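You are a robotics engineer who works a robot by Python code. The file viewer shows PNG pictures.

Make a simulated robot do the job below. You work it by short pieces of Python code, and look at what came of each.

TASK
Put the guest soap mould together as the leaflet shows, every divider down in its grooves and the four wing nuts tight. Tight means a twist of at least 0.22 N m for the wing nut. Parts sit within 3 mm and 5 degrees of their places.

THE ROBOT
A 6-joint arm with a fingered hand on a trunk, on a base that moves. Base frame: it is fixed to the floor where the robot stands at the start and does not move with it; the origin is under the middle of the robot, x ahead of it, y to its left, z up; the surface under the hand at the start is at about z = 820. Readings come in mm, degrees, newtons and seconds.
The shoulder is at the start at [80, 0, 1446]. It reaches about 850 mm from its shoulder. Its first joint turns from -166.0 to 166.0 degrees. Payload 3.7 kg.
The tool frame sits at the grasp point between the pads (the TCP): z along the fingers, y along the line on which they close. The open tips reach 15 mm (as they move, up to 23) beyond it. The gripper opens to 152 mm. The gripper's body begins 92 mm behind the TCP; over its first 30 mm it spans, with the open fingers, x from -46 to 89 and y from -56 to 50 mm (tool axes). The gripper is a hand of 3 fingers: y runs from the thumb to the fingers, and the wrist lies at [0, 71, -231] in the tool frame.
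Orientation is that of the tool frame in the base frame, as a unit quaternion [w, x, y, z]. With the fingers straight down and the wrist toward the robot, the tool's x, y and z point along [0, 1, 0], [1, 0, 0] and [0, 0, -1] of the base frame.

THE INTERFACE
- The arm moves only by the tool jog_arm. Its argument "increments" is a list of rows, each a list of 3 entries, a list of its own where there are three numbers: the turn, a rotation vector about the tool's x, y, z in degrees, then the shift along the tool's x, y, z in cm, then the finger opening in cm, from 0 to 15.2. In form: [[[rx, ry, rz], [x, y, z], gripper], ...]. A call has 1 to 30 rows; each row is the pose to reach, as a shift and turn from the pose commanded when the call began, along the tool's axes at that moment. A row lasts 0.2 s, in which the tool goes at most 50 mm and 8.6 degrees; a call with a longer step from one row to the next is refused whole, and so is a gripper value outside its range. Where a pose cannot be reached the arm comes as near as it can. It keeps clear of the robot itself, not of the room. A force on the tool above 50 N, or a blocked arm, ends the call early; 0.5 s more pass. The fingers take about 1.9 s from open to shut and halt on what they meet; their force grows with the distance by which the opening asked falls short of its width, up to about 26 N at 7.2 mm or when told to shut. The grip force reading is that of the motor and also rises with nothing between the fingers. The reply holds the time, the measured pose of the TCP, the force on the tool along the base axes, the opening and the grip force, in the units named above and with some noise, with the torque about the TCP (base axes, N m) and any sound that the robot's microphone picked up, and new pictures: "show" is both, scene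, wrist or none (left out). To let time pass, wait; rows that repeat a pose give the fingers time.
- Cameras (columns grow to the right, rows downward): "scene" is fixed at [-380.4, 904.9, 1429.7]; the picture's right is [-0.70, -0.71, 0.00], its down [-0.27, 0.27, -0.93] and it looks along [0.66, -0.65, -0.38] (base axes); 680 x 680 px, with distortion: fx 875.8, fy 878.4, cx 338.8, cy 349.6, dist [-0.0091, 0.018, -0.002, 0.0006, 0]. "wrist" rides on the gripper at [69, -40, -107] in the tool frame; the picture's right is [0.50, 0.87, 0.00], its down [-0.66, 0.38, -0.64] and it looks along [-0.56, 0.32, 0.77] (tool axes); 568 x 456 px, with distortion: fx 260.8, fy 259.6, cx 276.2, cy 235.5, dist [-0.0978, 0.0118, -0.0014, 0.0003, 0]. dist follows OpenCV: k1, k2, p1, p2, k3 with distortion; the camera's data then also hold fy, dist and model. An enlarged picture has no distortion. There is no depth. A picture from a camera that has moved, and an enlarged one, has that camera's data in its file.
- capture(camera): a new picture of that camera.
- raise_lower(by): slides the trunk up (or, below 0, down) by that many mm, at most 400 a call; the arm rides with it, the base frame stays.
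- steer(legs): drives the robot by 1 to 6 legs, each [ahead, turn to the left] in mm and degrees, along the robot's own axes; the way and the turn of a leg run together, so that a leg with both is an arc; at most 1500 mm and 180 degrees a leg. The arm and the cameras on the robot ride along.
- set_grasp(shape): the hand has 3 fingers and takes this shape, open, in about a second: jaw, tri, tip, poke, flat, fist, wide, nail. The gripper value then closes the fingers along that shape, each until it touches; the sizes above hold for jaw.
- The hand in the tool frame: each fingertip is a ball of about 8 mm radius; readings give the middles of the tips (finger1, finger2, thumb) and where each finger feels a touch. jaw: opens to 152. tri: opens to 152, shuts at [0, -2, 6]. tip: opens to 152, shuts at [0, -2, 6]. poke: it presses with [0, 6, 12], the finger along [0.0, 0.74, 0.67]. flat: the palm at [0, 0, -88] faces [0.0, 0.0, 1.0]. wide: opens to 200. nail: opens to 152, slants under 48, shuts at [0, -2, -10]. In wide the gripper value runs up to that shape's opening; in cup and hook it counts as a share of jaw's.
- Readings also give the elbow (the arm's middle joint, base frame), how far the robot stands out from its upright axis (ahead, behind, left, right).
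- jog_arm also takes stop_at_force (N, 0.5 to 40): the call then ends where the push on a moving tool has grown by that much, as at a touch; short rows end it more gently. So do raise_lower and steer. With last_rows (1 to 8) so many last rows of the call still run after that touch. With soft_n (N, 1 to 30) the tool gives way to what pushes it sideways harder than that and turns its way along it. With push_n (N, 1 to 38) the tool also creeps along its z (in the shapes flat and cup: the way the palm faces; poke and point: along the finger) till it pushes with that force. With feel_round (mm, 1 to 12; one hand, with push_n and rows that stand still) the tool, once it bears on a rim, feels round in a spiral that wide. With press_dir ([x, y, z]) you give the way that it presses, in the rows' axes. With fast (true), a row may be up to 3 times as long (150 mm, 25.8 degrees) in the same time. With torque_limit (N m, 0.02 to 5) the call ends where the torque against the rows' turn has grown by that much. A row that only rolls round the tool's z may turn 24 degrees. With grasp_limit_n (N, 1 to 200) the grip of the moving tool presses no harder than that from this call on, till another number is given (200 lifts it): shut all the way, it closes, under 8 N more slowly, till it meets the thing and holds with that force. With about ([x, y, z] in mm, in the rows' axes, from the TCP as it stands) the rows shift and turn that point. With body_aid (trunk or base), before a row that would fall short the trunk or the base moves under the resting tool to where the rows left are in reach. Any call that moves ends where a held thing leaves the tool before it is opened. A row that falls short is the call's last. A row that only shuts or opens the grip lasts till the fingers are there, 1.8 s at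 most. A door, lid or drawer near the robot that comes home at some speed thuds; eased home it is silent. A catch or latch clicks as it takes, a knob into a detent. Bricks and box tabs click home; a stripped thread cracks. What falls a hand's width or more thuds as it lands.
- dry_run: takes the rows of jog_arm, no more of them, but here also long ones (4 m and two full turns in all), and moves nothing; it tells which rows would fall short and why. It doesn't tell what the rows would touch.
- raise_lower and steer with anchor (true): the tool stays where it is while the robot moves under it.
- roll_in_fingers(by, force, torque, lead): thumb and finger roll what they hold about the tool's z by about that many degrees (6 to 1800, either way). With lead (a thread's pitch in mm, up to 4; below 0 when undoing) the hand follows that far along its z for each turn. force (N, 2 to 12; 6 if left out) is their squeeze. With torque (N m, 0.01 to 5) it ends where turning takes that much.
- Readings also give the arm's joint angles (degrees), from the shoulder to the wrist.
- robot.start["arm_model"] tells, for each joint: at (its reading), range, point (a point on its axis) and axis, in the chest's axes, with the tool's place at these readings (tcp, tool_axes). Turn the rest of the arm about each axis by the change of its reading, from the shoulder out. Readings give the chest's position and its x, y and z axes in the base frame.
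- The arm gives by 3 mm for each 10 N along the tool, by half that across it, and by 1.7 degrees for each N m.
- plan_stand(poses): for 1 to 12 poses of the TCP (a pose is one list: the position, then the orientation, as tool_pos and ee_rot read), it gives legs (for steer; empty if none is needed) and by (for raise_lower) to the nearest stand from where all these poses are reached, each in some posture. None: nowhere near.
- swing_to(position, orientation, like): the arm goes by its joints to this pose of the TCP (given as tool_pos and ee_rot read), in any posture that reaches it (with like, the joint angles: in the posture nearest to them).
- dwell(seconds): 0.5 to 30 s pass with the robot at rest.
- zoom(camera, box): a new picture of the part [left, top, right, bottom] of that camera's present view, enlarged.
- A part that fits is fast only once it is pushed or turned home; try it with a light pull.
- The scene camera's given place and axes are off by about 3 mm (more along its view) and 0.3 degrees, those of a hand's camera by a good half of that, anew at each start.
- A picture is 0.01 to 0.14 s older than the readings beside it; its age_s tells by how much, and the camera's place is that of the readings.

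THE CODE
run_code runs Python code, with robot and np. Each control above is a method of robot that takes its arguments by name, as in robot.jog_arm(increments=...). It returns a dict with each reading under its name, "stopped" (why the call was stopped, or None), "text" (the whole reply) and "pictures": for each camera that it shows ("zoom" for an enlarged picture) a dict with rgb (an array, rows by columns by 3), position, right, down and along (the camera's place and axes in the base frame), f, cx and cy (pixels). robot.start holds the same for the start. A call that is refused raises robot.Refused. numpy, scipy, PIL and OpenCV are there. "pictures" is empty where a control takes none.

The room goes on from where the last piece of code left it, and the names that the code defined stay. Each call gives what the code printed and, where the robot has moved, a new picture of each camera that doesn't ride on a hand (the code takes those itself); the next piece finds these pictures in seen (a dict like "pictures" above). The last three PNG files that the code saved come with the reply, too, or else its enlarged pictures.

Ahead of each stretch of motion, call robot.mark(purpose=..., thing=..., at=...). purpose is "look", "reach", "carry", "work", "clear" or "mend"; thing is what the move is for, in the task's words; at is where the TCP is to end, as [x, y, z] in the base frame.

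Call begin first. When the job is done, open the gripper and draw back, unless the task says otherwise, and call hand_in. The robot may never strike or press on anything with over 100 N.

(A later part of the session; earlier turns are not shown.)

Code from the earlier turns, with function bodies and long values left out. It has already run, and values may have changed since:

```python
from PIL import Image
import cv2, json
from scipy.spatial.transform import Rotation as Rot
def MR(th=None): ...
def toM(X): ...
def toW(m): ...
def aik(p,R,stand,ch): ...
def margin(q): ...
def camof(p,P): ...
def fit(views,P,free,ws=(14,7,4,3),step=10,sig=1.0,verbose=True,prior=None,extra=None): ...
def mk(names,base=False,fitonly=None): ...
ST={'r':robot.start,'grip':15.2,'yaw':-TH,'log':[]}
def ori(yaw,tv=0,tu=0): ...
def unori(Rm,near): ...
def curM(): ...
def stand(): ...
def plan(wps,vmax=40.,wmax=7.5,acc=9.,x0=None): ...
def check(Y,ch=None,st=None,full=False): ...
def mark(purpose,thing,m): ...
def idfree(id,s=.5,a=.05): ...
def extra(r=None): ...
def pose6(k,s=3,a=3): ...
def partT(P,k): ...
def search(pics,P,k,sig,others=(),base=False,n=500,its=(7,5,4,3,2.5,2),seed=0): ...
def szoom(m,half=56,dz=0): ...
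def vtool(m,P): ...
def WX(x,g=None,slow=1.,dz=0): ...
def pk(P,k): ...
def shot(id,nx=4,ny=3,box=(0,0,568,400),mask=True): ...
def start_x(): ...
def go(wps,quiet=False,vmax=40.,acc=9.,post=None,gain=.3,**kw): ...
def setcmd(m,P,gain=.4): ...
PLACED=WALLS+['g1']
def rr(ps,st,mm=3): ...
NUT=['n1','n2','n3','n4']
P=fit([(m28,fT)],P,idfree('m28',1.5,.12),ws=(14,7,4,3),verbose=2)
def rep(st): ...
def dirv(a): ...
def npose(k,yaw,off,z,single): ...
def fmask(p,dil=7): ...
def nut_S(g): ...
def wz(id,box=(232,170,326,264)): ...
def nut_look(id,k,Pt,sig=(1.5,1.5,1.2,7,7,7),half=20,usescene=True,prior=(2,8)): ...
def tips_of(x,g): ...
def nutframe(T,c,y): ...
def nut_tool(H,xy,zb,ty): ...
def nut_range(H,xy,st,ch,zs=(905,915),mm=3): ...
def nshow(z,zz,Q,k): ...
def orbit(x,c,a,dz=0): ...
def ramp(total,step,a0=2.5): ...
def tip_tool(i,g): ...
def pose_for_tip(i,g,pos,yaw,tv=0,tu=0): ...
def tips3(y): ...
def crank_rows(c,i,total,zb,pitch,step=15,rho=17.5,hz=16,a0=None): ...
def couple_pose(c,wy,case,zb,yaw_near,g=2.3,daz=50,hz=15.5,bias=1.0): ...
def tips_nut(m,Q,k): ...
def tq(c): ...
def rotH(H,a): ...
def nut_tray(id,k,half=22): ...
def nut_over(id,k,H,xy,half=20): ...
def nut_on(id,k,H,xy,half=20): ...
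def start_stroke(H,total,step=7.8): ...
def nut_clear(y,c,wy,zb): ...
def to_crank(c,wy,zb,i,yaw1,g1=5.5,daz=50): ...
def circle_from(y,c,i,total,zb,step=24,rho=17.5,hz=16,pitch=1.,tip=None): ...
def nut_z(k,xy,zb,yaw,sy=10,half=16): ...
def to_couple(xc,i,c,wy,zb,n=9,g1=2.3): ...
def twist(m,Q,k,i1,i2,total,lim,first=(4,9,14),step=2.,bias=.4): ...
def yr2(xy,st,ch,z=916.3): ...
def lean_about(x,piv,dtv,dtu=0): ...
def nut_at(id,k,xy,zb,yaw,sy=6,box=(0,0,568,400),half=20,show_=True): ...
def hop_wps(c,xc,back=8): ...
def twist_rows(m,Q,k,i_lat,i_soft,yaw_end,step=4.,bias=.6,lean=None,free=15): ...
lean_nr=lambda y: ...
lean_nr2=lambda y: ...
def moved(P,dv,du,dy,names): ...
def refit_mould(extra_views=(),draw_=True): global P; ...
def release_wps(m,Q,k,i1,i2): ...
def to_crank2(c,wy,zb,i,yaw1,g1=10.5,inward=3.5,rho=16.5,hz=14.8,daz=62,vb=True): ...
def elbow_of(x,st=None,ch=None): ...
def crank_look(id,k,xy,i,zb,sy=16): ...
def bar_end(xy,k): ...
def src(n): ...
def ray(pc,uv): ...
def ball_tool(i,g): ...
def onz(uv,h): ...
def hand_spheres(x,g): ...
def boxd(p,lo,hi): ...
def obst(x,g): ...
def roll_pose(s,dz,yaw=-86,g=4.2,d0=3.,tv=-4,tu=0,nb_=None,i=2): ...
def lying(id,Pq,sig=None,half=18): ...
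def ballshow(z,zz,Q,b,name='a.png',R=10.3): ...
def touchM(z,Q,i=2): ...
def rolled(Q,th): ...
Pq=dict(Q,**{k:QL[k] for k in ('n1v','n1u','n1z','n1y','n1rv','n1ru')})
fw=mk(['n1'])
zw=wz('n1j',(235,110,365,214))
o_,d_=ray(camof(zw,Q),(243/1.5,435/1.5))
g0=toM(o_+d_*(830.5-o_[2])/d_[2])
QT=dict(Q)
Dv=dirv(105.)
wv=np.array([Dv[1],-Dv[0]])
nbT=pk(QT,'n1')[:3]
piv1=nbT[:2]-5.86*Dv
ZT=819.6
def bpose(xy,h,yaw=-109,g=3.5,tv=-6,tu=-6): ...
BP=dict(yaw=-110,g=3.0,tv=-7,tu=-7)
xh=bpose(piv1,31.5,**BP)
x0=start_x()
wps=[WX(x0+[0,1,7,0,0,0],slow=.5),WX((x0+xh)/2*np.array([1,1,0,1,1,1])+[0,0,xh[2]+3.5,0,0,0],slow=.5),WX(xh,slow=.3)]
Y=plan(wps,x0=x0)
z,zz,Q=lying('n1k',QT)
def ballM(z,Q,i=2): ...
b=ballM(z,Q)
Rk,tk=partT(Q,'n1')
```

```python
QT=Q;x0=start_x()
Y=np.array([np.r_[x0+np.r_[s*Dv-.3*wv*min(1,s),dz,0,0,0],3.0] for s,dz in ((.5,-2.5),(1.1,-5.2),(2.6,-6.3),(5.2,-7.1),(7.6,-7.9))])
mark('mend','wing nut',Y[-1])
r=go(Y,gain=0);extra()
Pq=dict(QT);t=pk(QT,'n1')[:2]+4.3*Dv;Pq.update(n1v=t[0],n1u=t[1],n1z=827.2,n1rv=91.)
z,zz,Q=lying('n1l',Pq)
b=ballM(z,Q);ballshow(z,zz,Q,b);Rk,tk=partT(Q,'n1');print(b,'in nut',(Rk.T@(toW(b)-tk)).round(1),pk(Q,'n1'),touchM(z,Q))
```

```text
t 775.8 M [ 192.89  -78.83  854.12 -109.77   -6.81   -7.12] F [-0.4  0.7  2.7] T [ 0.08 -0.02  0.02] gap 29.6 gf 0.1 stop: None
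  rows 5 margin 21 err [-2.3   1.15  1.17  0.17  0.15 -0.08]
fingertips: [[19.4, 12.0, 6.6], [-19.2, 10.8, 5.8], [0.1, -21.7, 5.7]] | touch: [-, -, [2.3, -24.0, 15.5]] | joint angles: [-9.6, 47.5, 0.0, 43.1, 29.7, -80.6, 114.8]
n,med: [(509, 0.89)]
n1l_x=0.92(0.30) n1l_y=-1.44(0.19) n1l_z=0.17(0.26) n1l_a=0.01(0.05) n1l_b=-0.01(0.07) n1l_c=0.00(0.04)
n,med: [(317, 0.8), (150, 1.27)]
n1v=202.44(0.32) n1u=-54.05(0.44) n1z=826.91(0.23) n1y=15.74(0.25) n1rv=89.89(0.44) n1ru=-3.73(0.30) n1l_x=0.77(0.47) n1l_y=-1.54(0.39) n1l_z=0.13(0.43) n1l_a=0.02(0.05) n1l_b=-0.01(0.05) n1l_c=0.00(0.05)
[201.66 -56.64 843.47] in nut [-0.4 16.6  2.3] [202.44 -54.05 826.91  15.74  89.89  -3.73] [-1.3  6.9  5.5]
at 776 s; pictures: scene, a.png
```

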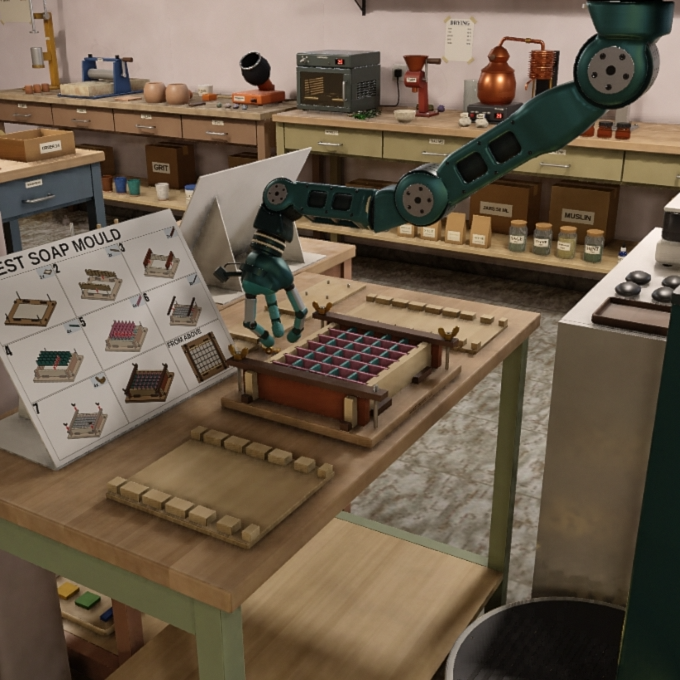

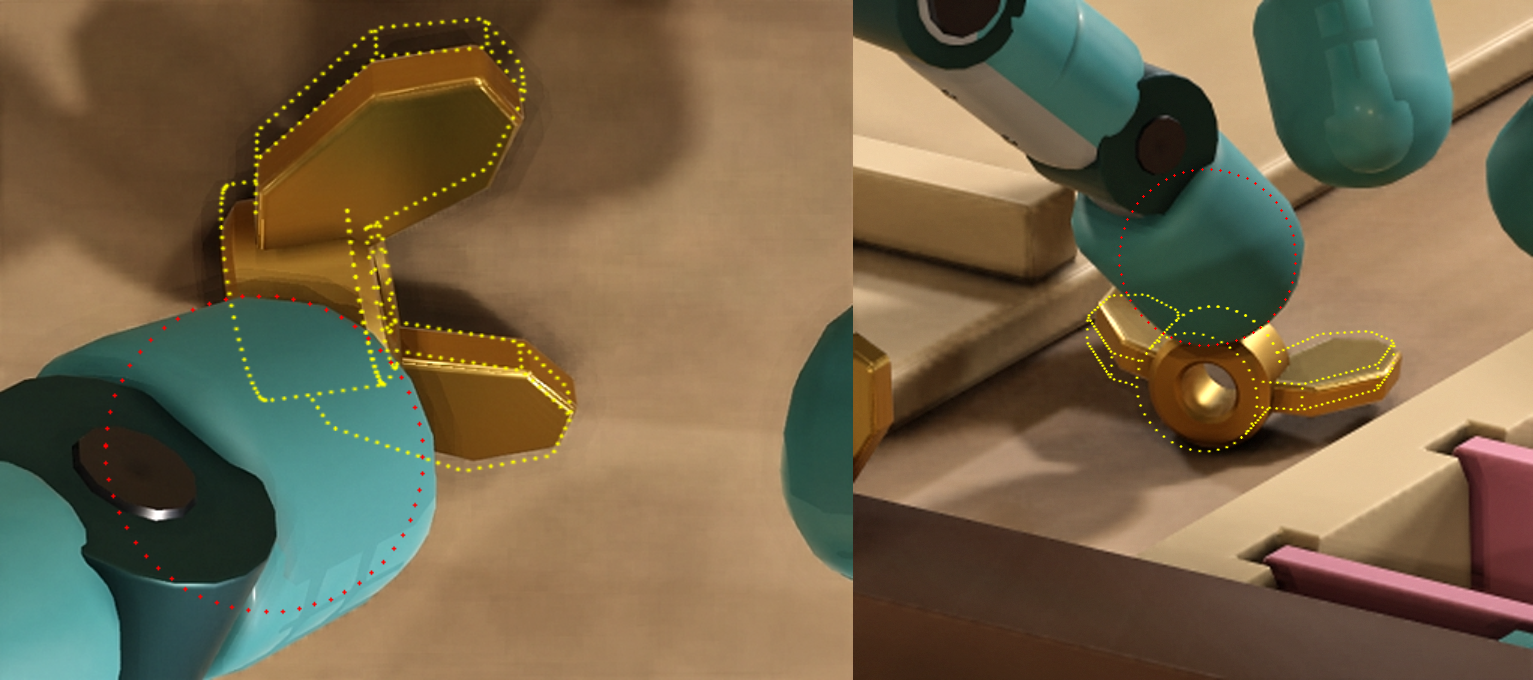

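```python
Pq=dict(Q,n1ru=-14.,n1v=Q['n1v']-1.2,n1u=Q['n1u']-.3,n1z=827.1)
Q=fit([(z,fw),(zz,fw)],Pq,pose6('n1',1,4),ws=(8,5,3),step=4,verbose=2)
b=ballM(z,Q);ballshow(z,zz,Q,b);Rk,tk=partT(Q,'n1');e=b-pk(Q,'n1')[:3];ax=(MR().T@Rk)[:,2];D3=-ax[:2]/np.linalg.norm(ax[:2]);w3=np.array([D3[1],-D3[0]])
print('d',-e[:2]@D3,'lat',e[:2]@w3,'h',e[2]+7.5,pk(Q,'n1'),touchM(z,Q),D3)
x0=start_x();xe=x0+np.r_[35*D3,-4.3,0,0,0];print(x0,curM(),xe,{k:round(v) for k,v in obst(xe+curM()-x0,3.0).items()},[(xe[:3]+ori(*xe[3:6])@ball_tool(i,3.0)).round(1).tolist() for i in range(3)])
print(np.array(ST['errs'][-8:]).round(1))
```

```text
n,med: [(399, 0.66), (329, 0.81)]
n1v=201.09(0.05) n1u=-54.56(0.04) n1z=827.22(0.07) n1y=17.87(0.16) n1rv=90.49(0.32) n1ru=-9.88(0.17)
d 2.1558034494644067 lat -0.10276891352129264 h 23.750768789605786 [201.09 -54.56 827.22  17.87  90.49  -9.88] [0.6 6.6 5.3] [-0.31  0.95]
[ 195.19  -79.97  852.95 -109.94   -6.96   -7.04] [ 192.89  -78.83  854.12 -109.77   -6.81   -7.12] [ 184.4   -46.68  848.65 -109.94   -6.96   -7.04] {'batten': 27, 'tray': 29, 'table': 10, 'base': 7, 'wall': 19, 'bar': 46, 'nut': 51, 'leaf': 13} [[200.3, -66.9, 843.8], [158.8, -51.6, 847.0], [192.2, -23.5, 839.4]]
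[[   0.9   -0.     0.7   -0.3    0.3   -0.2  144.7 -127.9   29.4   12.     0.     0.1]
 [  -0.8    0.2    0.4    0.2    0.     0.2    0.7    0.     0.9    0.     0.     0. ]
 [  -0.6   -2.4   -0.7   -0.3   -0.1   -0.4   78.   -73.6  -65.   -21.7   -5.2   -6.9]
 [   1.1   -0.3    0.1   -0.1    0.    -0.3   -1.4    2.6   -7.3    0.     0.     0. ]
 [  -0.1    1.8   -0.8   -0.2    0.1    0.1   -3.4    9.4   -0.5    0.     0.     0. ]
 [   0.5    0.4   -0.9   -0.2    0.2    0.    -2.2    6.8   -2.7    0.     0.     0. ]
 [   0.1    0.1    1.8    0.2    0.1   -0.1   10.9  -26.8   11.8   -0.8   -1.1   -0.8]
 [  -2.3    1.1    1.2    0.2    0.2   -0.1   -2.3    7.3   -7.9    0.     0.     0. ]]
at 776 s; pictures: a.png
```

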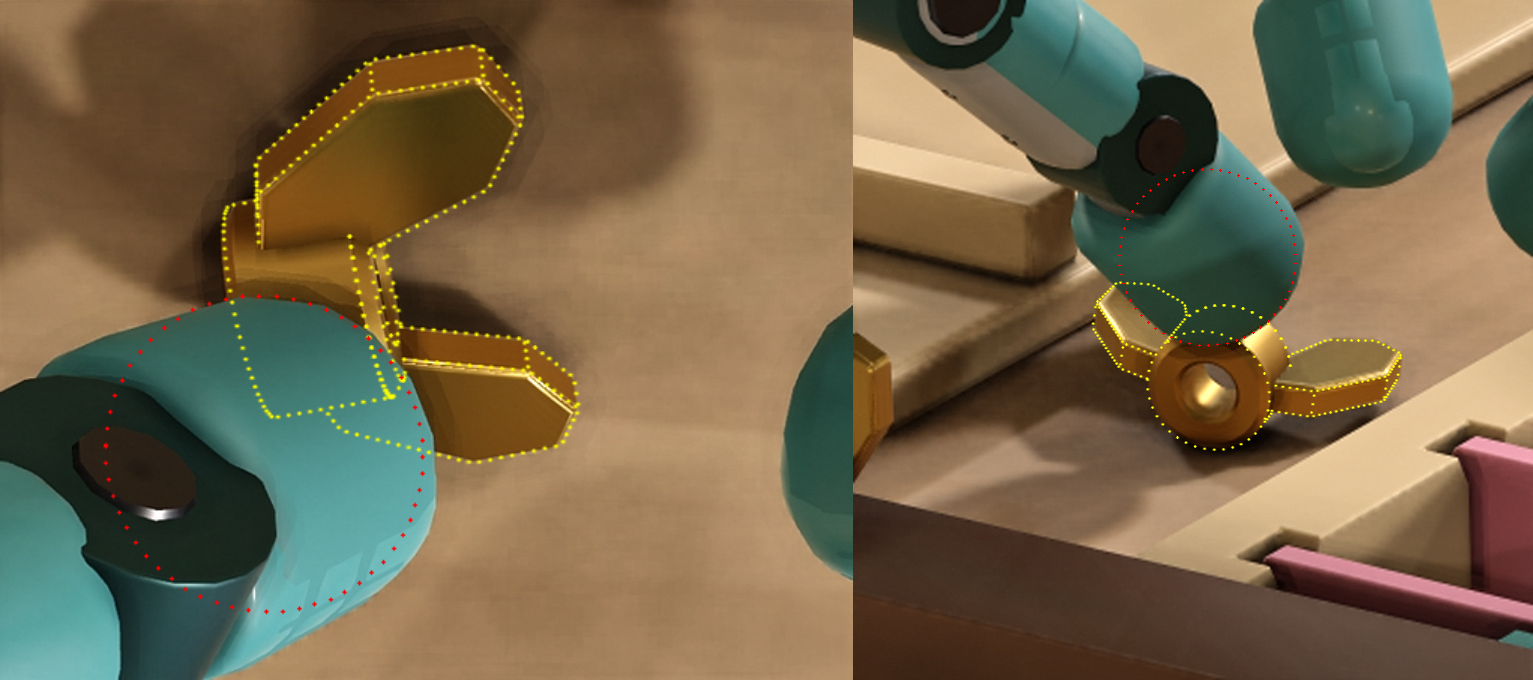

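```python
QF=Q;x0=start_x();xe=x0+np.r_[35*D3,-3.8,0,0,0]
mark('mend','wing nut',xe)
r=go(np.array([np.r_[xe,3.0]]));extra()
z=wz('n1m',(200,110,370,246));zz=fmask(szoom([199,-48,828],22),9)
Image.fromarray(np.hstack([cv2.resize(z['rgb'],(847,680)),zz['rgb']])).save('a.png')
```

```text
t 776.6 M [ 182.43  -48.09  848.06 -109.85   -6.91   -7.2 ] F [-0.6  0.2  0.6] T [0.01 0.03 0.  ] gap 29.2 gf 0.1 stop: None
  rows 1 margin 24 err [-1.98 -1.41 -1.09  0.09  0.05 -0.16]
fingertips: [[19.9, 12.0, 7.9], [-19.2, 10.8, 5.8], [0.2, -23.9, 6.3]] | joint angles: [-13.1, 45.7, 0.0, 45.6, 28.9, -79.5, 118.4]
at 777 s; pictures: scene, a.png
```

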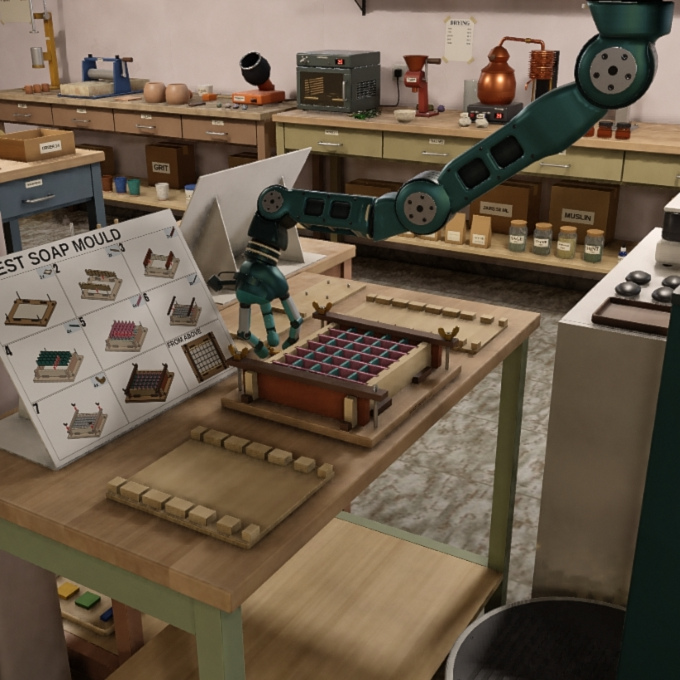

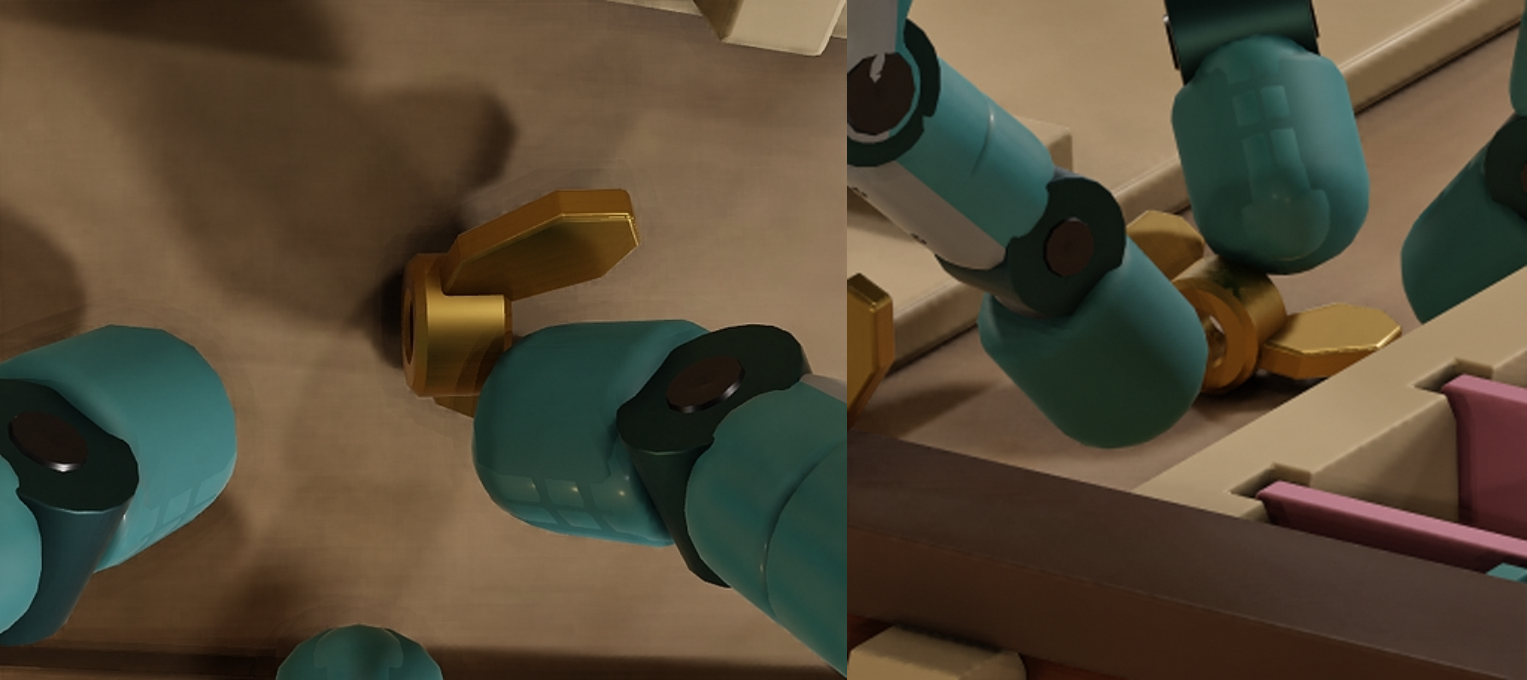

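```python
m=fmask(shot('n1m',4,3,(0,0,568,400)),15)
Pq=fit([(m,mk(PLACED,True))],QF,idfree('n1m',.8,.1),ws=(8,4,3),verbose=2)
z=wz('n1m',(200,110,370,246))
o_,d_=ray(camof(z,Pq),np.array((408,325))*568/847);g0=toM(o_+d_*(827.2-o_[2])/d_[2]);print(g0)
Pq.update(n1v=g0[0],n1u=g0[1],n1z=827.2,n1y=0,n1rv=90,n1ru=-16)
Q=search([z],Pq,'n1',(.7,.7,.3,6,2,3),n=500,its=(8,6,4,3,2))
Q=fit([(z,fw)],Q,pose6('n1',.7,4),ws=(6,4,3),step=4,verbose=2);nshow(z,zz,Q,'n1');print(pk(Q,'n1'))
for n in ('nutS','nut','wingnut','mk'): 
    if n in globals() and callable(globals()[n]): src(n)
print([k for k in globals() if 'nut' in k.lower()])
```

```text
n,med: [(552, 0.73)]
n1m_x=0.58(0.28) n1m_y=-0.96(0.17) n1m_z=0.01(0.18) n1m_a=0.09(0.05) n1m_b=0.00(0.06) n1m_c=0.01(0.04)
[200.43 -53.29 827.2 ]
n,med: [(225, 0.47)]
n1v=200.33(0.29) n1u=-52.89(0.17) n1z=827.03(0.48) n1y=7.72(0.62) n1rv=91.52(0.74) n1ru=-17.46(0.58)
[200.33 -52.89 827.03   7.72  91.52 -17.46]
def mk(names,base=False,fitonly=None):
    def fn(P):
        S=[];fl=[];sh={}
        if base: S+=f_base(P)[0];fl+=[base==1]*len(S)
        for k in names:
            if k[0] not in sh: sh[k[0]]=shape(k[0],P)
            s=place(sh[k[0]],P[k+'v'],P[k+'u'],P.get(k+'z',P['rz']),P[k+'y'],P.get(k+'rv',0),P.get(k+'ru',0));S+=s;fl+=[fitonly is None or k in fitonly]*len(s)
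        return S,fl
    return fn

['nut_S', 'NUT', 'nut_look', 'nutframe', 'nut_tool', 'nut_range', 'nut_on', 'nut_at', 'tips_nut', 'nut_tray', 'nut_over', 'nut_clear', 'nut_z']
at 777 s; pictures: a.png
```

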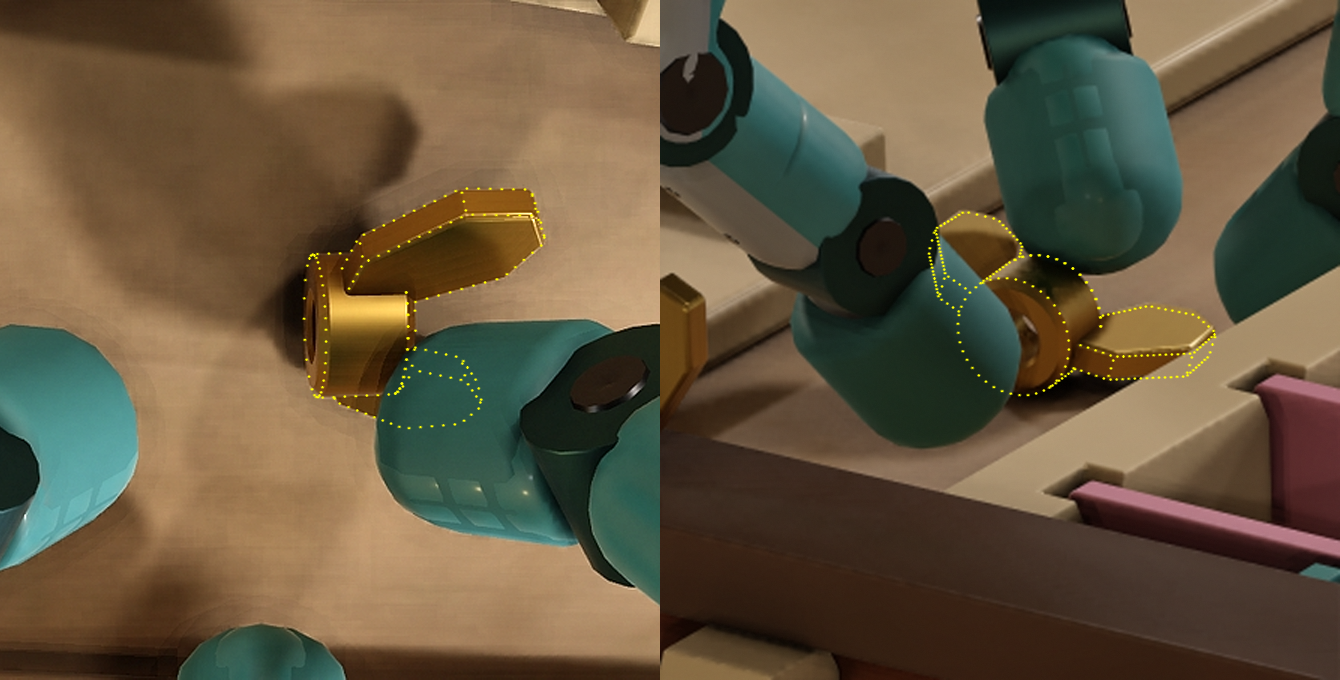

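```python
QL=Q;print(NUT,[ (k,round(P[k],1)) for k in P if k.startswith('nw') or k.startswith('nx') or k.startswith('ny')]);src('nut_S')
def scoop_pose(nb2,az,s,h,g=2.6,lam=14,d0=2.8,lat=0.,dyaw=0.,side=0.):
    D=dirv(az);w=np.array([D[1],-D[0]]);R=Rot.from_rotvec(np.radians(side)*np.r_[D,0]).as_matrix()@Rot.from_rotvec(np.radians(lam)*np.r_[w,0]).as_matrix()@ori(az-180+dyaw)
    pos=np.r_[np.array(nb2)+(s-d0)*D+lat*w,ZT+h];return np.r_[pos-R@ball_tool(2,g),unori(R,az-180)]
x=scoop_pose((200,-53),97.7,0,23.5);print(x.round(1),[(x[:3]+ori(*x[3:6])@ball_tool(i,2.6)).round(1).tolist() for i in range(3)])
st,ch=stand();res=[]
for az in range(50,121,8):
  for v in range(180,216,4):
    for u in range(-56,-9,4):
        xs=[scoop_pose((v,u),az,s,h) for s,h in ((0,23.3),(12,22.3),(25,22.3))];os_=[obst(x,2.6) for x in xs]
        o={k:min(a[k] for a in os_) for k in os_[0] if k!='table'};res.append((round(min(o.values()),1),az,v,u,{k:round(a) for k,a in o.items()},xs))
res.sort(key=lambda a:-a[0])
for a in res[:6]: print(a[:5],rr(a[5],st,4))
for az in range(50,121,8):
    a=[a for a in res if a[1]==az][0];print(a[:5],rr(a[5],st,4))
```

```text
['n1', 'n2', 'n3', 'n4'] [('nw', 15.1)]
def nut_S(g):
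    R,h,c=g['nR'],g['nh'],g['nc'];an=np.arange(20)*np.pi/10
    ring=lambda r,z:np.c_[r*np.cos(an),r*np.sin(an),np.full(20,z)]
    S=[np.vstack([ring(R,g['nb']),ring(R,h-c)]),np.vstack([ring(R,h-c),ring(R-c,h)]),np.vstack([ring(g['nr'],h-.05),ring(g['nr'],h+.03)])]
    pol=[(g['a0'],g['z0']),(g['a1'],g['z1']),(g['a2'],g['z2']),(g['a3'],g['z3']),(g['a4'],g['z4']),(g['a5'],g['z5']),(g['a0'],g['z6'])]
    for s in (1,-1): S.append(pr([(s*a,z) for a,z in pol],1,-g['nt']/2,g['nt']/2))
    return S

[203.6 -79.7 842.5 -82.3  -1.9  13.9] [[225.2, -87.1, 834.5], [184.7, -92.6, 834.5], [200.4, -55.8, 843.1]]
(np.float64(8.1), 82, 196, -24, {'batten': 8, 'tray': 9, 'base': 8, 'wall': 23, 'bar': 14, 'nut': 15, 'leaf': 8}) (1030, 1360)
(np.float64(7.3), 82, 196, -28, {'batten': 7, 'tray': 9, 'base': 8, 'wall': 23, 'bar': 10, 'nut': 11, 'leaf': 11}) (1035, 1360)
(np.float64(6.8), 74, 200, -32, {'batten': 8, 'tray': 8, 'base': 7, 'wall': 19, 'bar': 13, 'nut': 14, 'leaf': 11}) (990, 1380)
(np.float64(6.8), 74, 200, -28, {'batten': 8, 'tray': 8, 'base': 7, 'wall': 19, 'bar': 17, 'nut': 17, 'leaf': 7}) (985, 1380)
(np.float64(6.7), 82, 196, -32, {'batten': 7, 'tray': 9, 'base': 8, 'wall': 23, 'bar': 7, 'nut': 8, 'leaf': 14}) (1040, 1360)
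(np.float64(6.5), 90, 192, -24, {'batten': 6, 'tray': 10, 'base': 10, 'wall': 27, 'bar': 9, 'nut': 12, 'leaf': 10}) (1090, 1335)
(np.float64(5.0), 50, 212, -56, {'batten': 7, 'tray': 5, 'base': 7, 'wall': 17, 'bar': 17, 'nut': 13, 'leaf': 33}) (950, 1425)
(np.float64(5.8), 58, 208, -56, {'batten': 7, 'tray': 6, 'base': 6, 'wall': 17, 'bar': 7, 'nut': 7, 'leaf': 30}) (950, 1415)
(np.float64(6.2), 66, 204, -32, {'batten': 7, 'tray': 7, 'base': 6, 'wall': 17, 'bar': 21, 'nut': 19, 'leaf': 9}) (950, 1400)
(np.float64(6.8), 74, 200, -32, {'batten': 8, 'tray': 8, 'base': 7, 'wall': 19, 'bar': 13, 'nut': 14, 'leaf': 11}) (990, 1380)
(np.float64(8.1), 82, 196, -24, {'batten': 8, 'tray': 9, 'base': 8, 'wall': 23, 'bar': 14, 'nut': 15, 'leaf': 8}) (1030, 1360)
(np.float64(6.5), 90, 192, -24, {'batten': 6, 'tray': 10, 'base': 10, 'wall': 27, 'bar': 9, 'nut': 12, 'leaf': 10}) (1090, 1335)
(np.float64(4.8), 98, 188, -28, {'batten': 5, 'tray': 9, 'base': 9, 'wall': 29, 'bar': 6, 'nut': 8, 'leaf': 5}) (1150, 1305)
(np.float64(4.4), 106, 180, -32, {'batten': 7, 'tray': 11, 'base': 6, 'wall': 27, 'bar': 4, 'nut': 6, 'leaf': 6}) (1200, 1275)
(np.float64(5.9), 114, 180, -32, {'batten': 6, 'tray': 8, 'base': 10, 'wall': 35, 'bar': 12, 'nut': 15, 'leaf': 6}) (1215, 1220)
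at 777 s; pictures: none, as the robot has not moved
```

```python
pol=np.array([(P['a0'],P['z0']),(P['a1'],P['z1']),(P['a2'],P['z2']),(P['a3'],P['z3']),(P['a4'],P['z4']),(P['a5'],P['z5']),(P['a0'],P['z6'])]);print(pol.round(1).tolist())
from matplotlib.path import Path as MP
```

```text
[[5.3, 2.6], [11.8, 4.3], [18.1, 13.4], [17.8, 20.5], [14.0, 22.4], [8.9, 19.2], [5.3, 10.1]]
Traceback (most recent call last):
  File "code255", line 2, in <module>
    from matplotlib.path import Path as MP
ModuleNotFoundError: No module named 'matplotlib'
at 777 s; pictures: none, as the robot has not moved
```

```python
def poly_near(p):
    a=pol;b=np.roll(pol,-1,0);t=np.clip(((p-a)*(b-a)).sum(1)/((b-a)**2).sum(1),0,1);q=a+t[:,None]*(b-a);cr=(b-a)[:,0]*(p-a)[:,1]-(b-a)[:,1]*(p-a)[:,0]
    return p if (cr>=0).all() else q[np.linalg.norm(q-p,axis=1).argmin()]
def wing_near(l):
    s=np.sign(l[0]) or 1;q=poly_near(np.array([abs(l[0]),l[2]]));return np.array([s*q[0],np.clip(l[1],-1.65,1.65),q[1]])
def hub_near(l):
    r=np.hypot(l[0],l[1]);k=min(1,7.5/r);return np.array([l[0]*k,l[1]*k,np.clip(l[2],0,10.4)])
a=pol;b=np.roll(pol,-1,0);cr=a[:,0]*b[:,1]-b[:,0]*a[:,1];A=cr.sum()/2;cz=((a[:,1]+b[:,1])*cr).sum()/6/A
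for Vh in (np.pi*(7.5**2-3.1**2)*10.4,np.pi*7.5**2*10.4):
    hc=(Vh*5.2+2*A*3.3*cz)/(Vh+2*A*3.3);print('com',round(hc,1),'tip angle',np.degrees(np.arctan(hc/np.array([7.5,6.6]))).round(0))
def nutT(nb2,az,th,roll):
    D=dirv(az);w=np.array([D[1],-D[0],0]);R=Rot.from_euler('ZYX',[az-90,-roll,90],degrees=True).as_matrix();Rr=Rot.from_rotvec(-np.radians(th)*w).as_matrix()
    return Rr@R,np.r_[nb2,ZT]+Rr@np.array([0,0,7.5])
def rear_state(x,g,nb2,az,th,roll):
    R,t=nutT(nb2,az,th,roll);o=[]
    for i in range(3):
        b=x[:3]+ori(*x[3:6])@ball_tool(i,g);l=R.T@(b-t);q=min((wing_near(l),hub_near(l)),key=lambda q:np.linalg.norm(q-l));d=np.linalg.norm(q-l);n=R@(q-l)/d
        o.append((round(d-10,1),round(np.degrees(np.arcsin(n[2]))),round(np.degrees(np.arctan2(n[:2]@np.array([np.sin(np.radians(az)),-np.cos(np.radians(az))]),n[:2]@dirv(az))))))
    return o
nb2=(200.3,-52.9)
for g,lam,side,roll in ((2.3,10,-4,10),(2.3,12,-6,17),(2.3,14,0,0),(2.6,14,0,0)):
    print('g',g,'lam',lam,'side',side,'roll',roll)
    for th,s,h in ((0,0,23.7),(12,4,23.9),(24,8,23.7),(36,12,23.0),(36,15,23),(45,18,23),(55,22,23)):
        x=scoop_pose(nb2,97.7,s,h,g,lam,side=side);o=obst(x,g);print('  ',th,s,rear_state(x,g,nb2,97.7,th,roll),{k:round(v) for k,v in o.items() if v<12})
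```

```text
com 8.3 tip angle [48. 52.]
com 8.0 tip angle [47. 50.]
g 2.3 lam 10 side -4 roll 10
code256:18: RuntimeWarning: invalid value encountered in arcsin
  o.append((round(d-10,1),round(np.degrees(np.arcsin(n[2]))),round(np.degrees(np.arctan2(n[:2]@np.array([np.sin(np.radians(az)),-np.cos(np.radians(az))]),n[:2]@dirv(az))))))
Traceback (most recent call last):
  File "code256", line 24, in <module>
    x=scoop_pose(nb2,97.7,s,h,g,lam,side=side);o=obst(x,g);print('  ',th,s,rear_state(x,g,nb2,97.7,th,roll),{k:round(v) for k,v in o.items() if v<12})
                                                                           ~~~~~~~~~~^^^^^^^^^^^^^^^^^^^^^^
  File "code256", line 18, in rear_state
    o.append((round(d-10,1),round(np.degrees(np.arcsin(n[2]))),round(np.degrees(np.arctan2(n[:2]@np.array([np.sin(np.radians(az)),-np.cos(np.radians(az))]),n[:2]@dirv(az))))))
                            ~~~~~^^^^^^^^^^^^^^^^^^^^^^^^^^^^^
ValueError: cannot convert float NaN to integer
at 777 s; pictures: none, as the robot has not moved
```

```python
def rear_state(x,g,nb2,az,th,roll):
    R,t=nutT(nb2,az,th,roll);o=[]
    for i in range(3):
        b=x[:3]+ori(*x[3:6])@ball_tool(i,g);l=R.T@(b-t);q=min((wing_near(l),hub_near(l)),key=lambda q:np.linalg.norm(q-l));d=np.linalg.norm(q-l)+1e-6;n=R@(q-l)/d
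        o.append((round(float(d-10),1),round(np.degrees(np.arcsin(np.clip(n[2],-1,1)))),round(np.degrees(np.arctan2(n[:2]@np.array([np.sin(np.radians(az)),-np.cos(np.radians(az))]),n[:2]@dirv(az))))))
    return o
for g,lam,side,roll in ((2.3,10,-4,10),(2.3,12,-6,17),(2.3,14,0,0),(2.6,14,0,0)):
    print('g',g,'lam',lam,'side',side,'roll',roll)
    for th,s,h in ((0,0,23.7),(12,4,23.9),(24,8,23.7),(36,12,23.0),(36,15,23),(45,18,23),(55,22,23)):
        x=scoop_pose(nb2,97.7,s,h,g,lam,side=side);o=obst(x,g);print('  ',th,s,rear_state(x,g,nb2,97.7,th,roll),{k:round(v) for k,v in o.items() if v<12})
```

```text
g 2.3 lam 10 side -4 roll 10
   0 0 [(6.3, -28, -22), (7.1, -36, 19), (-1.3, -90, 90)] {'batten': 3, 'tray': 4, 'table': 6, 'bar': 11, 'nut': 12}
   12 4 [(3.8, -15, -26), (3.2, -25, 23), (-1.4, -78, 180)] {'batten': 1, 'tray': 5, 'table': 6, 'bar': 10, 'nut': 10}
   24 8 [(2.0, -13, -27), (0.7, -17, 28), (-1.2, -66, 180)] {'batten': 1, 'tray': 5, 'table': 6, 'bar': 10, 'nut': 10}
   36 12 [(1.6, 6, -27), (-1.4, -7, 20), (-1.0, -54, 180)] {'batten': 1, 'tray': 5, 'table': 5, 'bar': 9, 'nut': 10}
   36 15 [(-1.0, 7, -26), (-4.1, -13, 23), (0.8, -54, 180)] {'batten': 1, 'tray': 5, 'table': 5, 'bar': 9, 'nut': 10}
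   45 18 [(-0.5, 16, -22), (-4.8, 6, 17), (2.0, -45, 180)] {'batten': 2, 'tray': 5, 'table': 5, 'bar': 10, 'nut': 11}
   55 22 [(-0.3, 22, -17), (-5.1, 30, 21), (3.9, -35, 180)] {'batten': 3, 'tray': 6, 'table': 5, 'bar': 11}
g 2.3 lam 12 side -6 roll 17
   0 0 [(5.6, -20, -22), (6.8, -36, 19), (-1.3, -90, 91)] {'batten': 2, 'tray': 4, 'table': 4, 'bar': 10, 'nut': 11}
   12 4 [(3.6, -18, -27), (2.6, -26, 23), (-1.4, -78, 180)] {'batten': 1, 'tray': 4, 'table': 4, 'bar': 10, 'nut': 9}
   24 8 [(2.4, -3, -28), (-0.1, -14, 26), (-1.2, -66, 180)] {'batten': 1, 'tray': 4, 'table': 4, 'bar': 9, 'nut': 8}
   36 12 [(2.9, 14, -28), (-2.6, -9, 19), (-1.0, -54, 180)] {'batten': 1, 'tray': 4, 'table': 3, 'bar': 9, 'nut': 8}
   36 15 [(0.4, 17, -30), (-5.3, -19, 24), (0.8, -54, 180)] {'batten': 1, 'tray': 5, 'table': 3, 'bar': 8, 'nut': 8}
   45 18 [(1.3, 24, -27), (-6.2, 13, 29), (2.0, -45, 180)] {'batten': 1, 'tray': 5, 'table': 3, 'bar': 8, 'nut': 9}
   55 22 [(1.8, 27, -22), (-6.2, 29, 31), (3.9, -35, 180)] {'batten': 2, 'tray': 5, 'table': 3, 'bar': 9, 'nut': 10}
g 2.3 lam 14 side 0 roll 0
   0 0 [(5.1, -26, -22), (5.1, -26, 22), (-1.3, -90, -97)] {'batten': 2, 'tray': 2, 'table': 5}
   12 4 [(2.3, -11, -25), (2.3, -11, 25), (-1.4, -78, -180)] {'batten': -1, 'tray': 3, 'table': 5}
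   24 8 [(0.3, -8, -26), (0.3, -8, 26), (-1.2, -66, -180)] {'batten': -2, 'tray': 3, 'table': 5}
   36 12 [(-0.1, 13, -18), (-0.1, 13, 18), (-1.0, -54, -180)] {'batten': -2, 'tray': 3, 'table': 4}
   36 15 [(-2.8, 16, -18), (-2.8, 16, 18), (0.8, -54, -180)] {'batten': -2, 'tray': 3, 'table': 4}
   45 18 [(-2.3, 28, -12), (-2.3, 28, 12), (2.0, -45, -180)] {'batten': -1, 'tray': 3, 'table': 4}
   55 22 [(-2.0, 34, -12), (-2.0, 34, 12), (3.9, -35, -180)] {'batten': -1, 'tray': 4, 'table': 4}
g 2.6 lam 14 side 0 roll 0
   0 0 [(7.2, -20, -23), (7.2, -20, 23), (-1.3, -90, 101)] {'batten': 2, 'tray': 0, 'table': 4}
   12 4 [(4.7, -11, -26), (4.7, -11, 26), (-1.4, -78, 180)] {'batten': 0, 'tray': 1, 'table': 4}
   24 8 [(2.8, -4, -25), (2.8, -4, 25), (-1.2, -66, -180)] {'batten': -2, 'tray': 1, 'table': 4}
   36 12 [(2.5, 13, -19), (2.5, 13, 19), (-1.0, -54, 180)] {'batten': -3, 'tray': 1, 'table': 3}
   36 15 [(-0.3, 14, -18), (-0.3, 14, 18), (0.8, -54, -180)] {'batten': -3, 'tray': 2, 'table': 3, 'bar': 12}
   45 18 [(0.1, 24, -17), (0.1, 24, 17), (2.0, -45, -180)] {'batten': -2, 'tray': 2, 'table': 3, 'bar': 11}
   55 22 [(0.3, 33, -18), (0.3, 33, 18), (3.9, -35, 180)] {'batten': -2, 'tray': 2, 'table': 3, 'bar': 12}
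at 777 s; pictures: none, as the robot has not moved
```

```python
for az in (84,91,98):
    print('az',az)
    for u in (-53,-48,-43,-38):
        row=[]
        for v in (192,194,196,198,200):
            os_=[obst(scoop_pose((v,u),az,s,h,2.3,14),2.3) for s,h in ((0,23.5),(7,23.5),(14,22.8),(24,22.8))];o={k:min(a[k] for a in os_) for k in os_[0] if k!='table'};k=min(o,key=o.get);row.append('%s %.0f'%(k[:4],o[k]))
        print('  ',u,row)
b0=ballM(z,Q,0);Rk,tk=partT(Q,'n1');print(b0,(Rk.T@(toW(b0)-tk)).round(1))
setcmd(z,Q,0);xv=ST['vis']
for dv,du in ((0,4),(-4,10),(-6,14),(-6,18)):
    print(dv,du,{k:round(v) for k,v in obst(xv+[dv,du,-1,0,0,0],3.0).items()})
```

```text
az 84
   -53 ['nut -8', 'nut -6', 'nut -4', 'nut -2', 'nut -0']
   -48 ['bar -8', 'bar -6', 'bar -4', 'bar -2', 'bar -0']
   -43 ['bar -4', 'bar -3', 'bar -2', 'bar -0', 'bar 1']
   -38 ['bar 0', 'bar 1', 'bar 2', 'bar 3', 'batt 4']
az 91
   -53 ['bar -1', 'bar 1', 'bar 3', 'batt 2', 'batt 1']
   -48 ['bar -1', 'bar 1', 'bar 3', 'batt 2', 'batt 1']
   -43 ['bar -1', 'bar 1', 'bar 3', 'batt 2', 'batt 1']
   -38 ['bar 1', 'bar 2', 'batt 4', 'batt 2', 'batt 1']
az 98
   -53 ['batt 4', 'batt 3', 'batt 1', 'batt -0', 'batt -2']
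   -48 ['batt 4', 'batt 2', 'batt 1', 'batt -1', 'batt -2']
   -43 ['batt 3', 'batt 2', 'batt 0', 'batt -1', 'batt -3']
   -38 ['batt 3', 'batt 2', 'batt 0', 'batt -1', 'batt -3']
[199.09 -69.12 842.28] [ 1.3 16.  15.5]
visual tool [ 183.31  -48.61  847.26 -109.85   -6.82   -7.19] minus fused [ 0.89 -0.52 -0.8   0.    0.09  0.01] minus chain [-0.5  -1.5  -1.56  0.06  0.12 -0.11]
0 4 {'batten': 24, 'tray': 27, 'table': 6, 'base': 6, 'wall': 18, 'bar': 48, 'nut': 52, 'leaf': 10}
-4 10 {'batten': 28, 'tray': 30, 'table': 6, 'base': 3, 'wall': 15, 'bar': 54, 'nut': 58, 'leaf': 7}
-6 14 {'batten': 30, 'tray': 32, 'table': 6, 'base': 1, 'wall': 13, 'bar': 58, 'nut': 63, 'leaf': 3}
-6 18 {'batten': 31, 'tray': 32, 'table': 6, 'base': 1, 'wall': 13, 'bar': 62, 'nut': 67, 'leaf': -1}
at 777 s; pictures: none, as the robot has not moved
```

```python
st,ch=stand()
for g,lam,side,dyaw,v in ((2.5,11,-2,0,197),(2.5,11,-2,-2,197),(2.45,10,-2,-2,197),(2.5,12,0,-2,196)):
    print(g,lam,side,dyaw,v);xs=[]
    for th,s,h in ((0,0,23.7),(20,6.5,23.8),(30,10,23.4),(36,12,23.0),(34,13.5,23),(45,18,23),(55,22,23),(70,26,23)):
        x=scoop_pose((v,-53.3),97.7,s,h,g,lam,side=side,dyaw=dyaw);xs.append(x);o=obst(x,g);print('  ',th,s,rear_state(x,g,(v,-53.3),97.7,th,0),{k:round(a) for k,a in o.items() if a<14})
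    print(rr(xs,st,4),[round(margin(aik(x[:3],ori(*x[3:]),st,ch)),1) for x in (xs[0],xs[-1])],xs[0].round(1))
x=scoop_pose((200.3,-52.9),97.7,0,23.7,2.5,11,side=-2,dyaw=-2);print(obst(x,2.5))
```

```text
2.5 11 -2 0 197
   0 0 [(7.9, -29, -23), (7.2, -25, 22), (-1.3, -90, 91)] {'batten': 5, 'tray': 5, 'table': 5, 'bar': 8, 'nut': 11}
   20 6.5 [(3.7, -18, -28), (3.1, -15, 27), (-1.4, -70, 180)] {'batten': 2, 'tray': 6, 'table': 6, 'bar': 8, 'nut': 9}
   30 10 [(2.1, -7, -25), (1.8, 0, 24), (-1.1, -60, 180)] {'batten': 2, 'tray': 6, 'table': 5, 'bar': 7, 'nut': 8}
   36 12 [(1.8, 1, -22), (1.7, 8, 20), (-1.0, -54, 180)] {'batten': 2, 'tray': 6, 'table': 5, 'bar': 7, 'nut': 8}
   34 13.5 [(-0.2, -2, -23), (-0.3, 6, 21), (0.1, -56, 180)] {'batten': 2, 'tray': 6, 'table': 5, 'bar': 7, 'nut': 8}
   45 18 [(-1.0, 10, -16), (-0.8, 19, 13), (2.0, -45, 180)] {'batten': 2, 'tray': 6, 'table': 5, 'bar': 7, 'nut': 9}
   55 22 [(-1.2, 20, -17), (-0.8, 29, 14), (3.9, -35, 180)] {'batten': 3, 'tray': 7, 'table': 5, 'bar': 8, 'nut': 11}
   70 26 [(0.5, 19, -14), (0.8, 19, 11), (5.0, -33, 180)] {'batten': 4, 'tray': 7, 'table': 5, 'bar': 10, 'nut': 13}
(1165, 1315) [-99, -99] [200.5 -79.6 844.1 -82.1   0.5  11.2]
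2.5 11 -2 -2 197
   0 0 [(8.0, -28, -18), (7.1, -25, 27), (-1.3, -90, 91)] {'batten': 6, 'tray': 6, 'table': 6, 'bar': 6, 'nut': 9}
   20 6.5 [(3.7, -19, -23), (3.1, -16, 28), (-1.4, -70, 180)] {'batten': 4, 'tray': 6, 'table': 6, 'bar': 6, 'nut': 7}
   30 10 [(2.2, -5, -24), (1.6, -2, 24), (-1.1, -60, 180)] {'batten': 3, 'tray': 7, 'table': 5, 'bar': 5, 'nut': 7}
   36 12 [(1.9, 4, -21), (1.4, 6, 21), (-1.0, -54, 180)] {'batten': 3, 'tray': 7, 'table': 5, 'bar': 5, 'nut': 7}
   34 13.5 [(-0.0, 1, -23), (-0.5, 4, 22), (0.1, -56, 180)] {'batten': 3, 'tray': 7, 'table': 5, 'bar': 5, 'nut': 7}
   45 18 [(-0.7, 13, -15), (-1.1, 19, 22), (2.0, -45, 180)] {'batten': 3, 'tray': 7, 'table': 5, 'bar': 6, 'nut': 8}
   55 22 [(-0.8, 20, -8), (-1.0, 29, 24), (3.9, -35, 180)] {'batten': 4, 'tray': 8, 'table': 5, 'bar': 7, 'nut': 10}
   70 26 [(0.9, 20, -7), (0.4, 18, 18), (5.0, -33, 180)] {'batten': 4, 'tray': 8, 'table': 5, 'bar': 9, 'nut': 12}
(1155, 1320) [-99, np.float64(4.4)] [199.7 -79.6 844.1 -84.1   0.5  11.2]
2.45 10 -2 -2 197
   0 0 [(8.1, -30, -18), (7.1, -28, 27), (-1.3, -90, 91)] {'batten': 6, 'tray': 6, 'table': 6, 'bar': 6, 'nut': 8}
   20 6.5 [(3.6, -19, -22), (3.0, -18, 28), (-1.4, -70, 180)] {'batten': 4, 'tray': 7, 'table': 6, 'bar': 5, 'nut': 7}
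   30 10 [(1.9, -8, -24), (1.4, -6, 25), (-1.1, -60, 180)] {'batten': 3, 'tray': 7, 'table': 6, 'bar': 5, 'nut': 7}
   36 12 [(1.6, 1, -22), (1.1, 3, 21), (-1.0, -54, 180)] {'batten': 3, 'tray': 7, 'table': 5, 'bar': 5, 'nut': 7}
   34 13.5 [(-0.4, -3, -23), (-0.9, 0, 23), (0.1, -56, 180)] {'batten': 3, 'tray': 7, 'table': 5, 'bar': 5, 'nut': 7}
   45 18 [(-1.2, 10, -16), (-1.6, 15, 22), (2.0, -45, 180)] {'batten': 4, 'tray': 8, 'table': 5, 'bar': 6, 'nut': 9}
   55 22 [(-1.3, 18, -9), (-1.6, 26, 24), (3.9, -35, 180)] {'batten': 4, 'tray': 8, 'table': 5, 'bar': 7, 'nut': 11}
   70 26 [(0.4, 20, -6), (-0.1, 18, 18), (5.0, -33, 180)] {'batten': 5, 'tray': 9, 'table': 5, 'bar': 10, 'nut': 13}
(1155, 1325) [np.float64(1.1), np.float64(7.2)] [199.7 -79.4 844.5 -84.1   0.6  10.2]
2.5 12 0 -2 196
   0 0 [(7.3, -25, -18), (7.1, -26, 27), (-1.3, -90, -171)] {'batten': 7, 'tray': 6, 'table': 5, 'bar': 7, 'nut': 10}
   20 6.5 [(3.2, -15, -22), (3.1, -17, 28), (-1.4, -70, -180)] {'batten': 4, 'tray': 6, 'table': 5, 'bar': 6, 'nut': 8}
   30 10 [(1.9, 1, -23), (1.6, -3, 24), (-1.1, -60, -180)] {'batten': 3, 'tray': 6, 'table': 5, 'bar': 5, 'nut': 8}
   36 12 [(1.9, 10, -20), (1.4, 5, 21), (-1.0, -54, -180)] {'batten': 2, 'tray': 6, 'table': 5, 'bar': 5, 'nut': 8}
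   34 13.5 [(-0.1, 8, -21), (-0.6, 2, 22), (0.1, -56, 180)] {'batten': 2, 'tray': 7, 'table': 5, 'bar': 5, 'nut': 8}
   45 18 [(-0.5, 20, -13), (-1.2, 18, 24), (2.0, -45, -180)] {'batten': 3, 'tray': 7, 'table': 5, 'bar': 6, 'nut': 9}
   55 22 [(-0.4, 28, -7), (-1.1, 28, 26), (3.9, -35, -180)] {'batten': 3, 'tray': 7, 'table': 5, 'bar': 7, 'nut': 11}
   70 26 [(1.2, 20, -5), (0.3, 18, 20), (5.0, -33, 180)] {'batten': 4, 'tray': 8, 'table': 5, 'bar': 9, 'nut': 13}
(1155, 1305) [-99, -99] [198.7 -79.7 843.7 -84.3  -1.6  11.9]
{'batten': np.float64(3.5353039609792916), 'tray': np.float64(3.127738162492756), 'table': np.float64(5.505471182944689), 'base': np.float64(23.245693138242892), 'wall': np.float64(40.99707320591625), 'bar': np.float64(9.668970828887609), 'nut': np.float64(11.87048941913326), 'leaf': np.float64(49.183299483623884)}
at 777 s; pictures: none, as the robot has not moved
```

```python
for g,lam,side,dyaw,roll in ((2.5,11.5,-3,-6,6),(2.4,11.5,-3,-8,4),(2.4,12,-2,-10,3)):
    v=200.3+(17-roll)*.131;print(g,lam,side,dyaw,roll,v);xs=[]
    for th,s,h in ((0,0,23.7),(20,6.5,23.8),(30,10,23.4),(36,12,23.0),(34,13.5,23),(45,18,23),(55,22,23),(70,26,23)):
        x=scoop_pose((v,-52.7),97.7,s,h,g,lam,side=side,dyaw=dyaw);xs.append(x);o=obst(x,g);print('  ',th,s,rear_state(x,g,(v,-52.7),97.7,th,roll),{k:round(a) for k,a in o.items() if a<14})
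    print(rr(xs,st,4),xs[0].round(1))
```

```text
2.5 11.5 -3 -6 6 201.741
   0 0 [(7.8, -22, -10), (7.2, -30, 30), (-1.3, -90, 90)] {'batten': 5, 'tray': 3, 'table': 5, 'bar': 7, 'nut': 9}
   20 6.5 [(4.1, -12, -10), (2.6, -15, 28), (-1.4, -70, 180)] {'batten': 2, 'tray': 4, 'table': 5, 'bar': 6, 'nut': 7}
   30 10 [(3.2, 2, -11), (0.6, -11, 33), (-1.1, -60, 180)] {'batten': 1, 'tray': 4, 'table': 5, 'bar': 6, 'nut': 7}
   36 12 [(3.3, 11, -11), (0.0, 0, 34), (-1.0, -54, 180)] {'batten': 1, 'tray': 4, 'table': 4, 'bar': 6, 'nut': 8}
   34 13.5 [(1.1, 10, -13), (-1.5, -4, 42), (0.1, -56, 180)] {'batten': 1, 'tray': 4, 'table': 4, 'bar': 7, 'nut': 8}
   45 18 [(1.2, 23, -14), (-2.3, 15, 49), (2.0, -45, 180)] {'batten': 1, 'tray': 5, 'table': 4, 'bar': 8, 'nut': 10}
   55 22 [(1.7, 29, -10), (-2.2, 21, 50), (3.9, -35, 180)] {'batten': 2, 'tray': 5, 'table': 4, 'bar': 10, 'nut': 12}
   70 26 [(3.7, 20, -6), (-1.3, 13, 40), (5.0, -33, 180)] {'batten': 2, 'tray': 6, 'table': 4, 'bar': 12}
(1120, 1330) [202.9 -79.2 843.8 -88.    1.4  11.8]
2.4 11.5 -3 -8 4 202.00300000000001
   0 0 [(7.6, -24, -4), (6.2, -31, 29), (-1.3, -90, 91)] {'batten': 6, 'tray': 5, 'table': 5, 'bar': 6, 'nut': 7}
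   20 6.5 [(3.6, -14, -4), (1.7, -15, 32), (-1.4, -70, 180)] {'batten': 4, 'tray': 5, 'table': 5, 'bar': 5, 'nut': 6}
   30 10 [(2.4, 1, -4), (-0.1, -10, 39), (-1.1, -60, 180)] {'batten': 2, 'tray': 5, 'table': 5, 'bar': 5, 'nut': 7}
   36 12 [(2.5, 10, -4), (-0.6, 1, 41), (-1.0, -54, 180)] {'batten': 2, 'tray': 5, 'table': 5, 'bar': 6, 'nut': 7}
   34 13.5 [(0.3, 9, -5), (-2.0, -2, 50), (0.1, -56, 180)] {'batten': 2, 'tray': 6, 'table': 5, 'bar': 6, 'nut': 8}
   45 18 [(0.3, 24, -6), (-2.5, 17, 58), (2.0, -45, 180)] {'batten': 2, 'tray': 6, 'table': 5, 'bar': 8, 'nut': 10}
   55 22 [(0.8, 32, -6), (-2.3, 18, 56), (3.9, -35, 180)] {'batten': 3, 'tray': 7, 'table': 5, 'bar': 10, 'nut': 12}
   70 26 [(2.8, 20, -4), (-1.6, 12, 47), (5.0, -33, 180)] {'batten': 3, 'tray': 7, 'table': 5, 'bar': 13}
(1110, 1335) [202.3 -78.7 843.9 -90.    1.4  11.8]
2.4 12 -2 -10 3 202.13400000000001
   0 0 [(7.7, -22, 1), (6.0, -32, 31), (-1.3, -90, 92)] {'batten': 7, 'tray': 5, 'table': 6, 'bar': 5, 'nut': 7}
   20 6.5 [(3.8, -12, 2), (1.8, -14, 39), (-1.4, -70, 180)] {'batten': 5, 'tray': 6, 'table': 6, 'bar': 4, 'nut': 6}
   30 10 [(2.7, 3, 2), (0.2, -10, 47), (-1.1, -60, 180)] {'batten': 3, 'tray': 6, 'table': 5, 'bar': 5, 'nut': 7}
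   36 12 [(2.8, 12, 2), (-0.3, 1, 48), (-1.0, -54, 180)] {'batten': 3, 'tray': 6, 'table': 5, 'bar': 5, 'nut': 8}
   34 13.5 [(0.6, 12, 2), (-1.5, -2, 59), (0.1, -56, 180)] {'batten': 3, 'tray': 6, 'table': 5, 'bar': 6, 'nut': 8}
   45 18 [(0.7, 26, 3), (-1.8, 15, 67), (2.0, -45, 180)] {'batten': 3, 'tray': 6, 'table': 5, 'bar': 8, 'nut': 10}
   55 22 [(1.2, 32, -1), (-1.7, 14, 63), (3.9, -35, 180)] {'batten': 3, 'tray': 7, 'table': 5, 'bar': 10, 'nut': 13}
   70 26 [(3.1, 20, -3), (-1.2, 9, 54), (5.0, -33, 180)] {'batten': 3, 'tray': 7, 'table': 5, 'bar': 13}
(1100, 1330) [201.7 -78.7 843.7 -92.1   0.3  12.2]
at 777 s; pictures: none, as the robot has not moved
```

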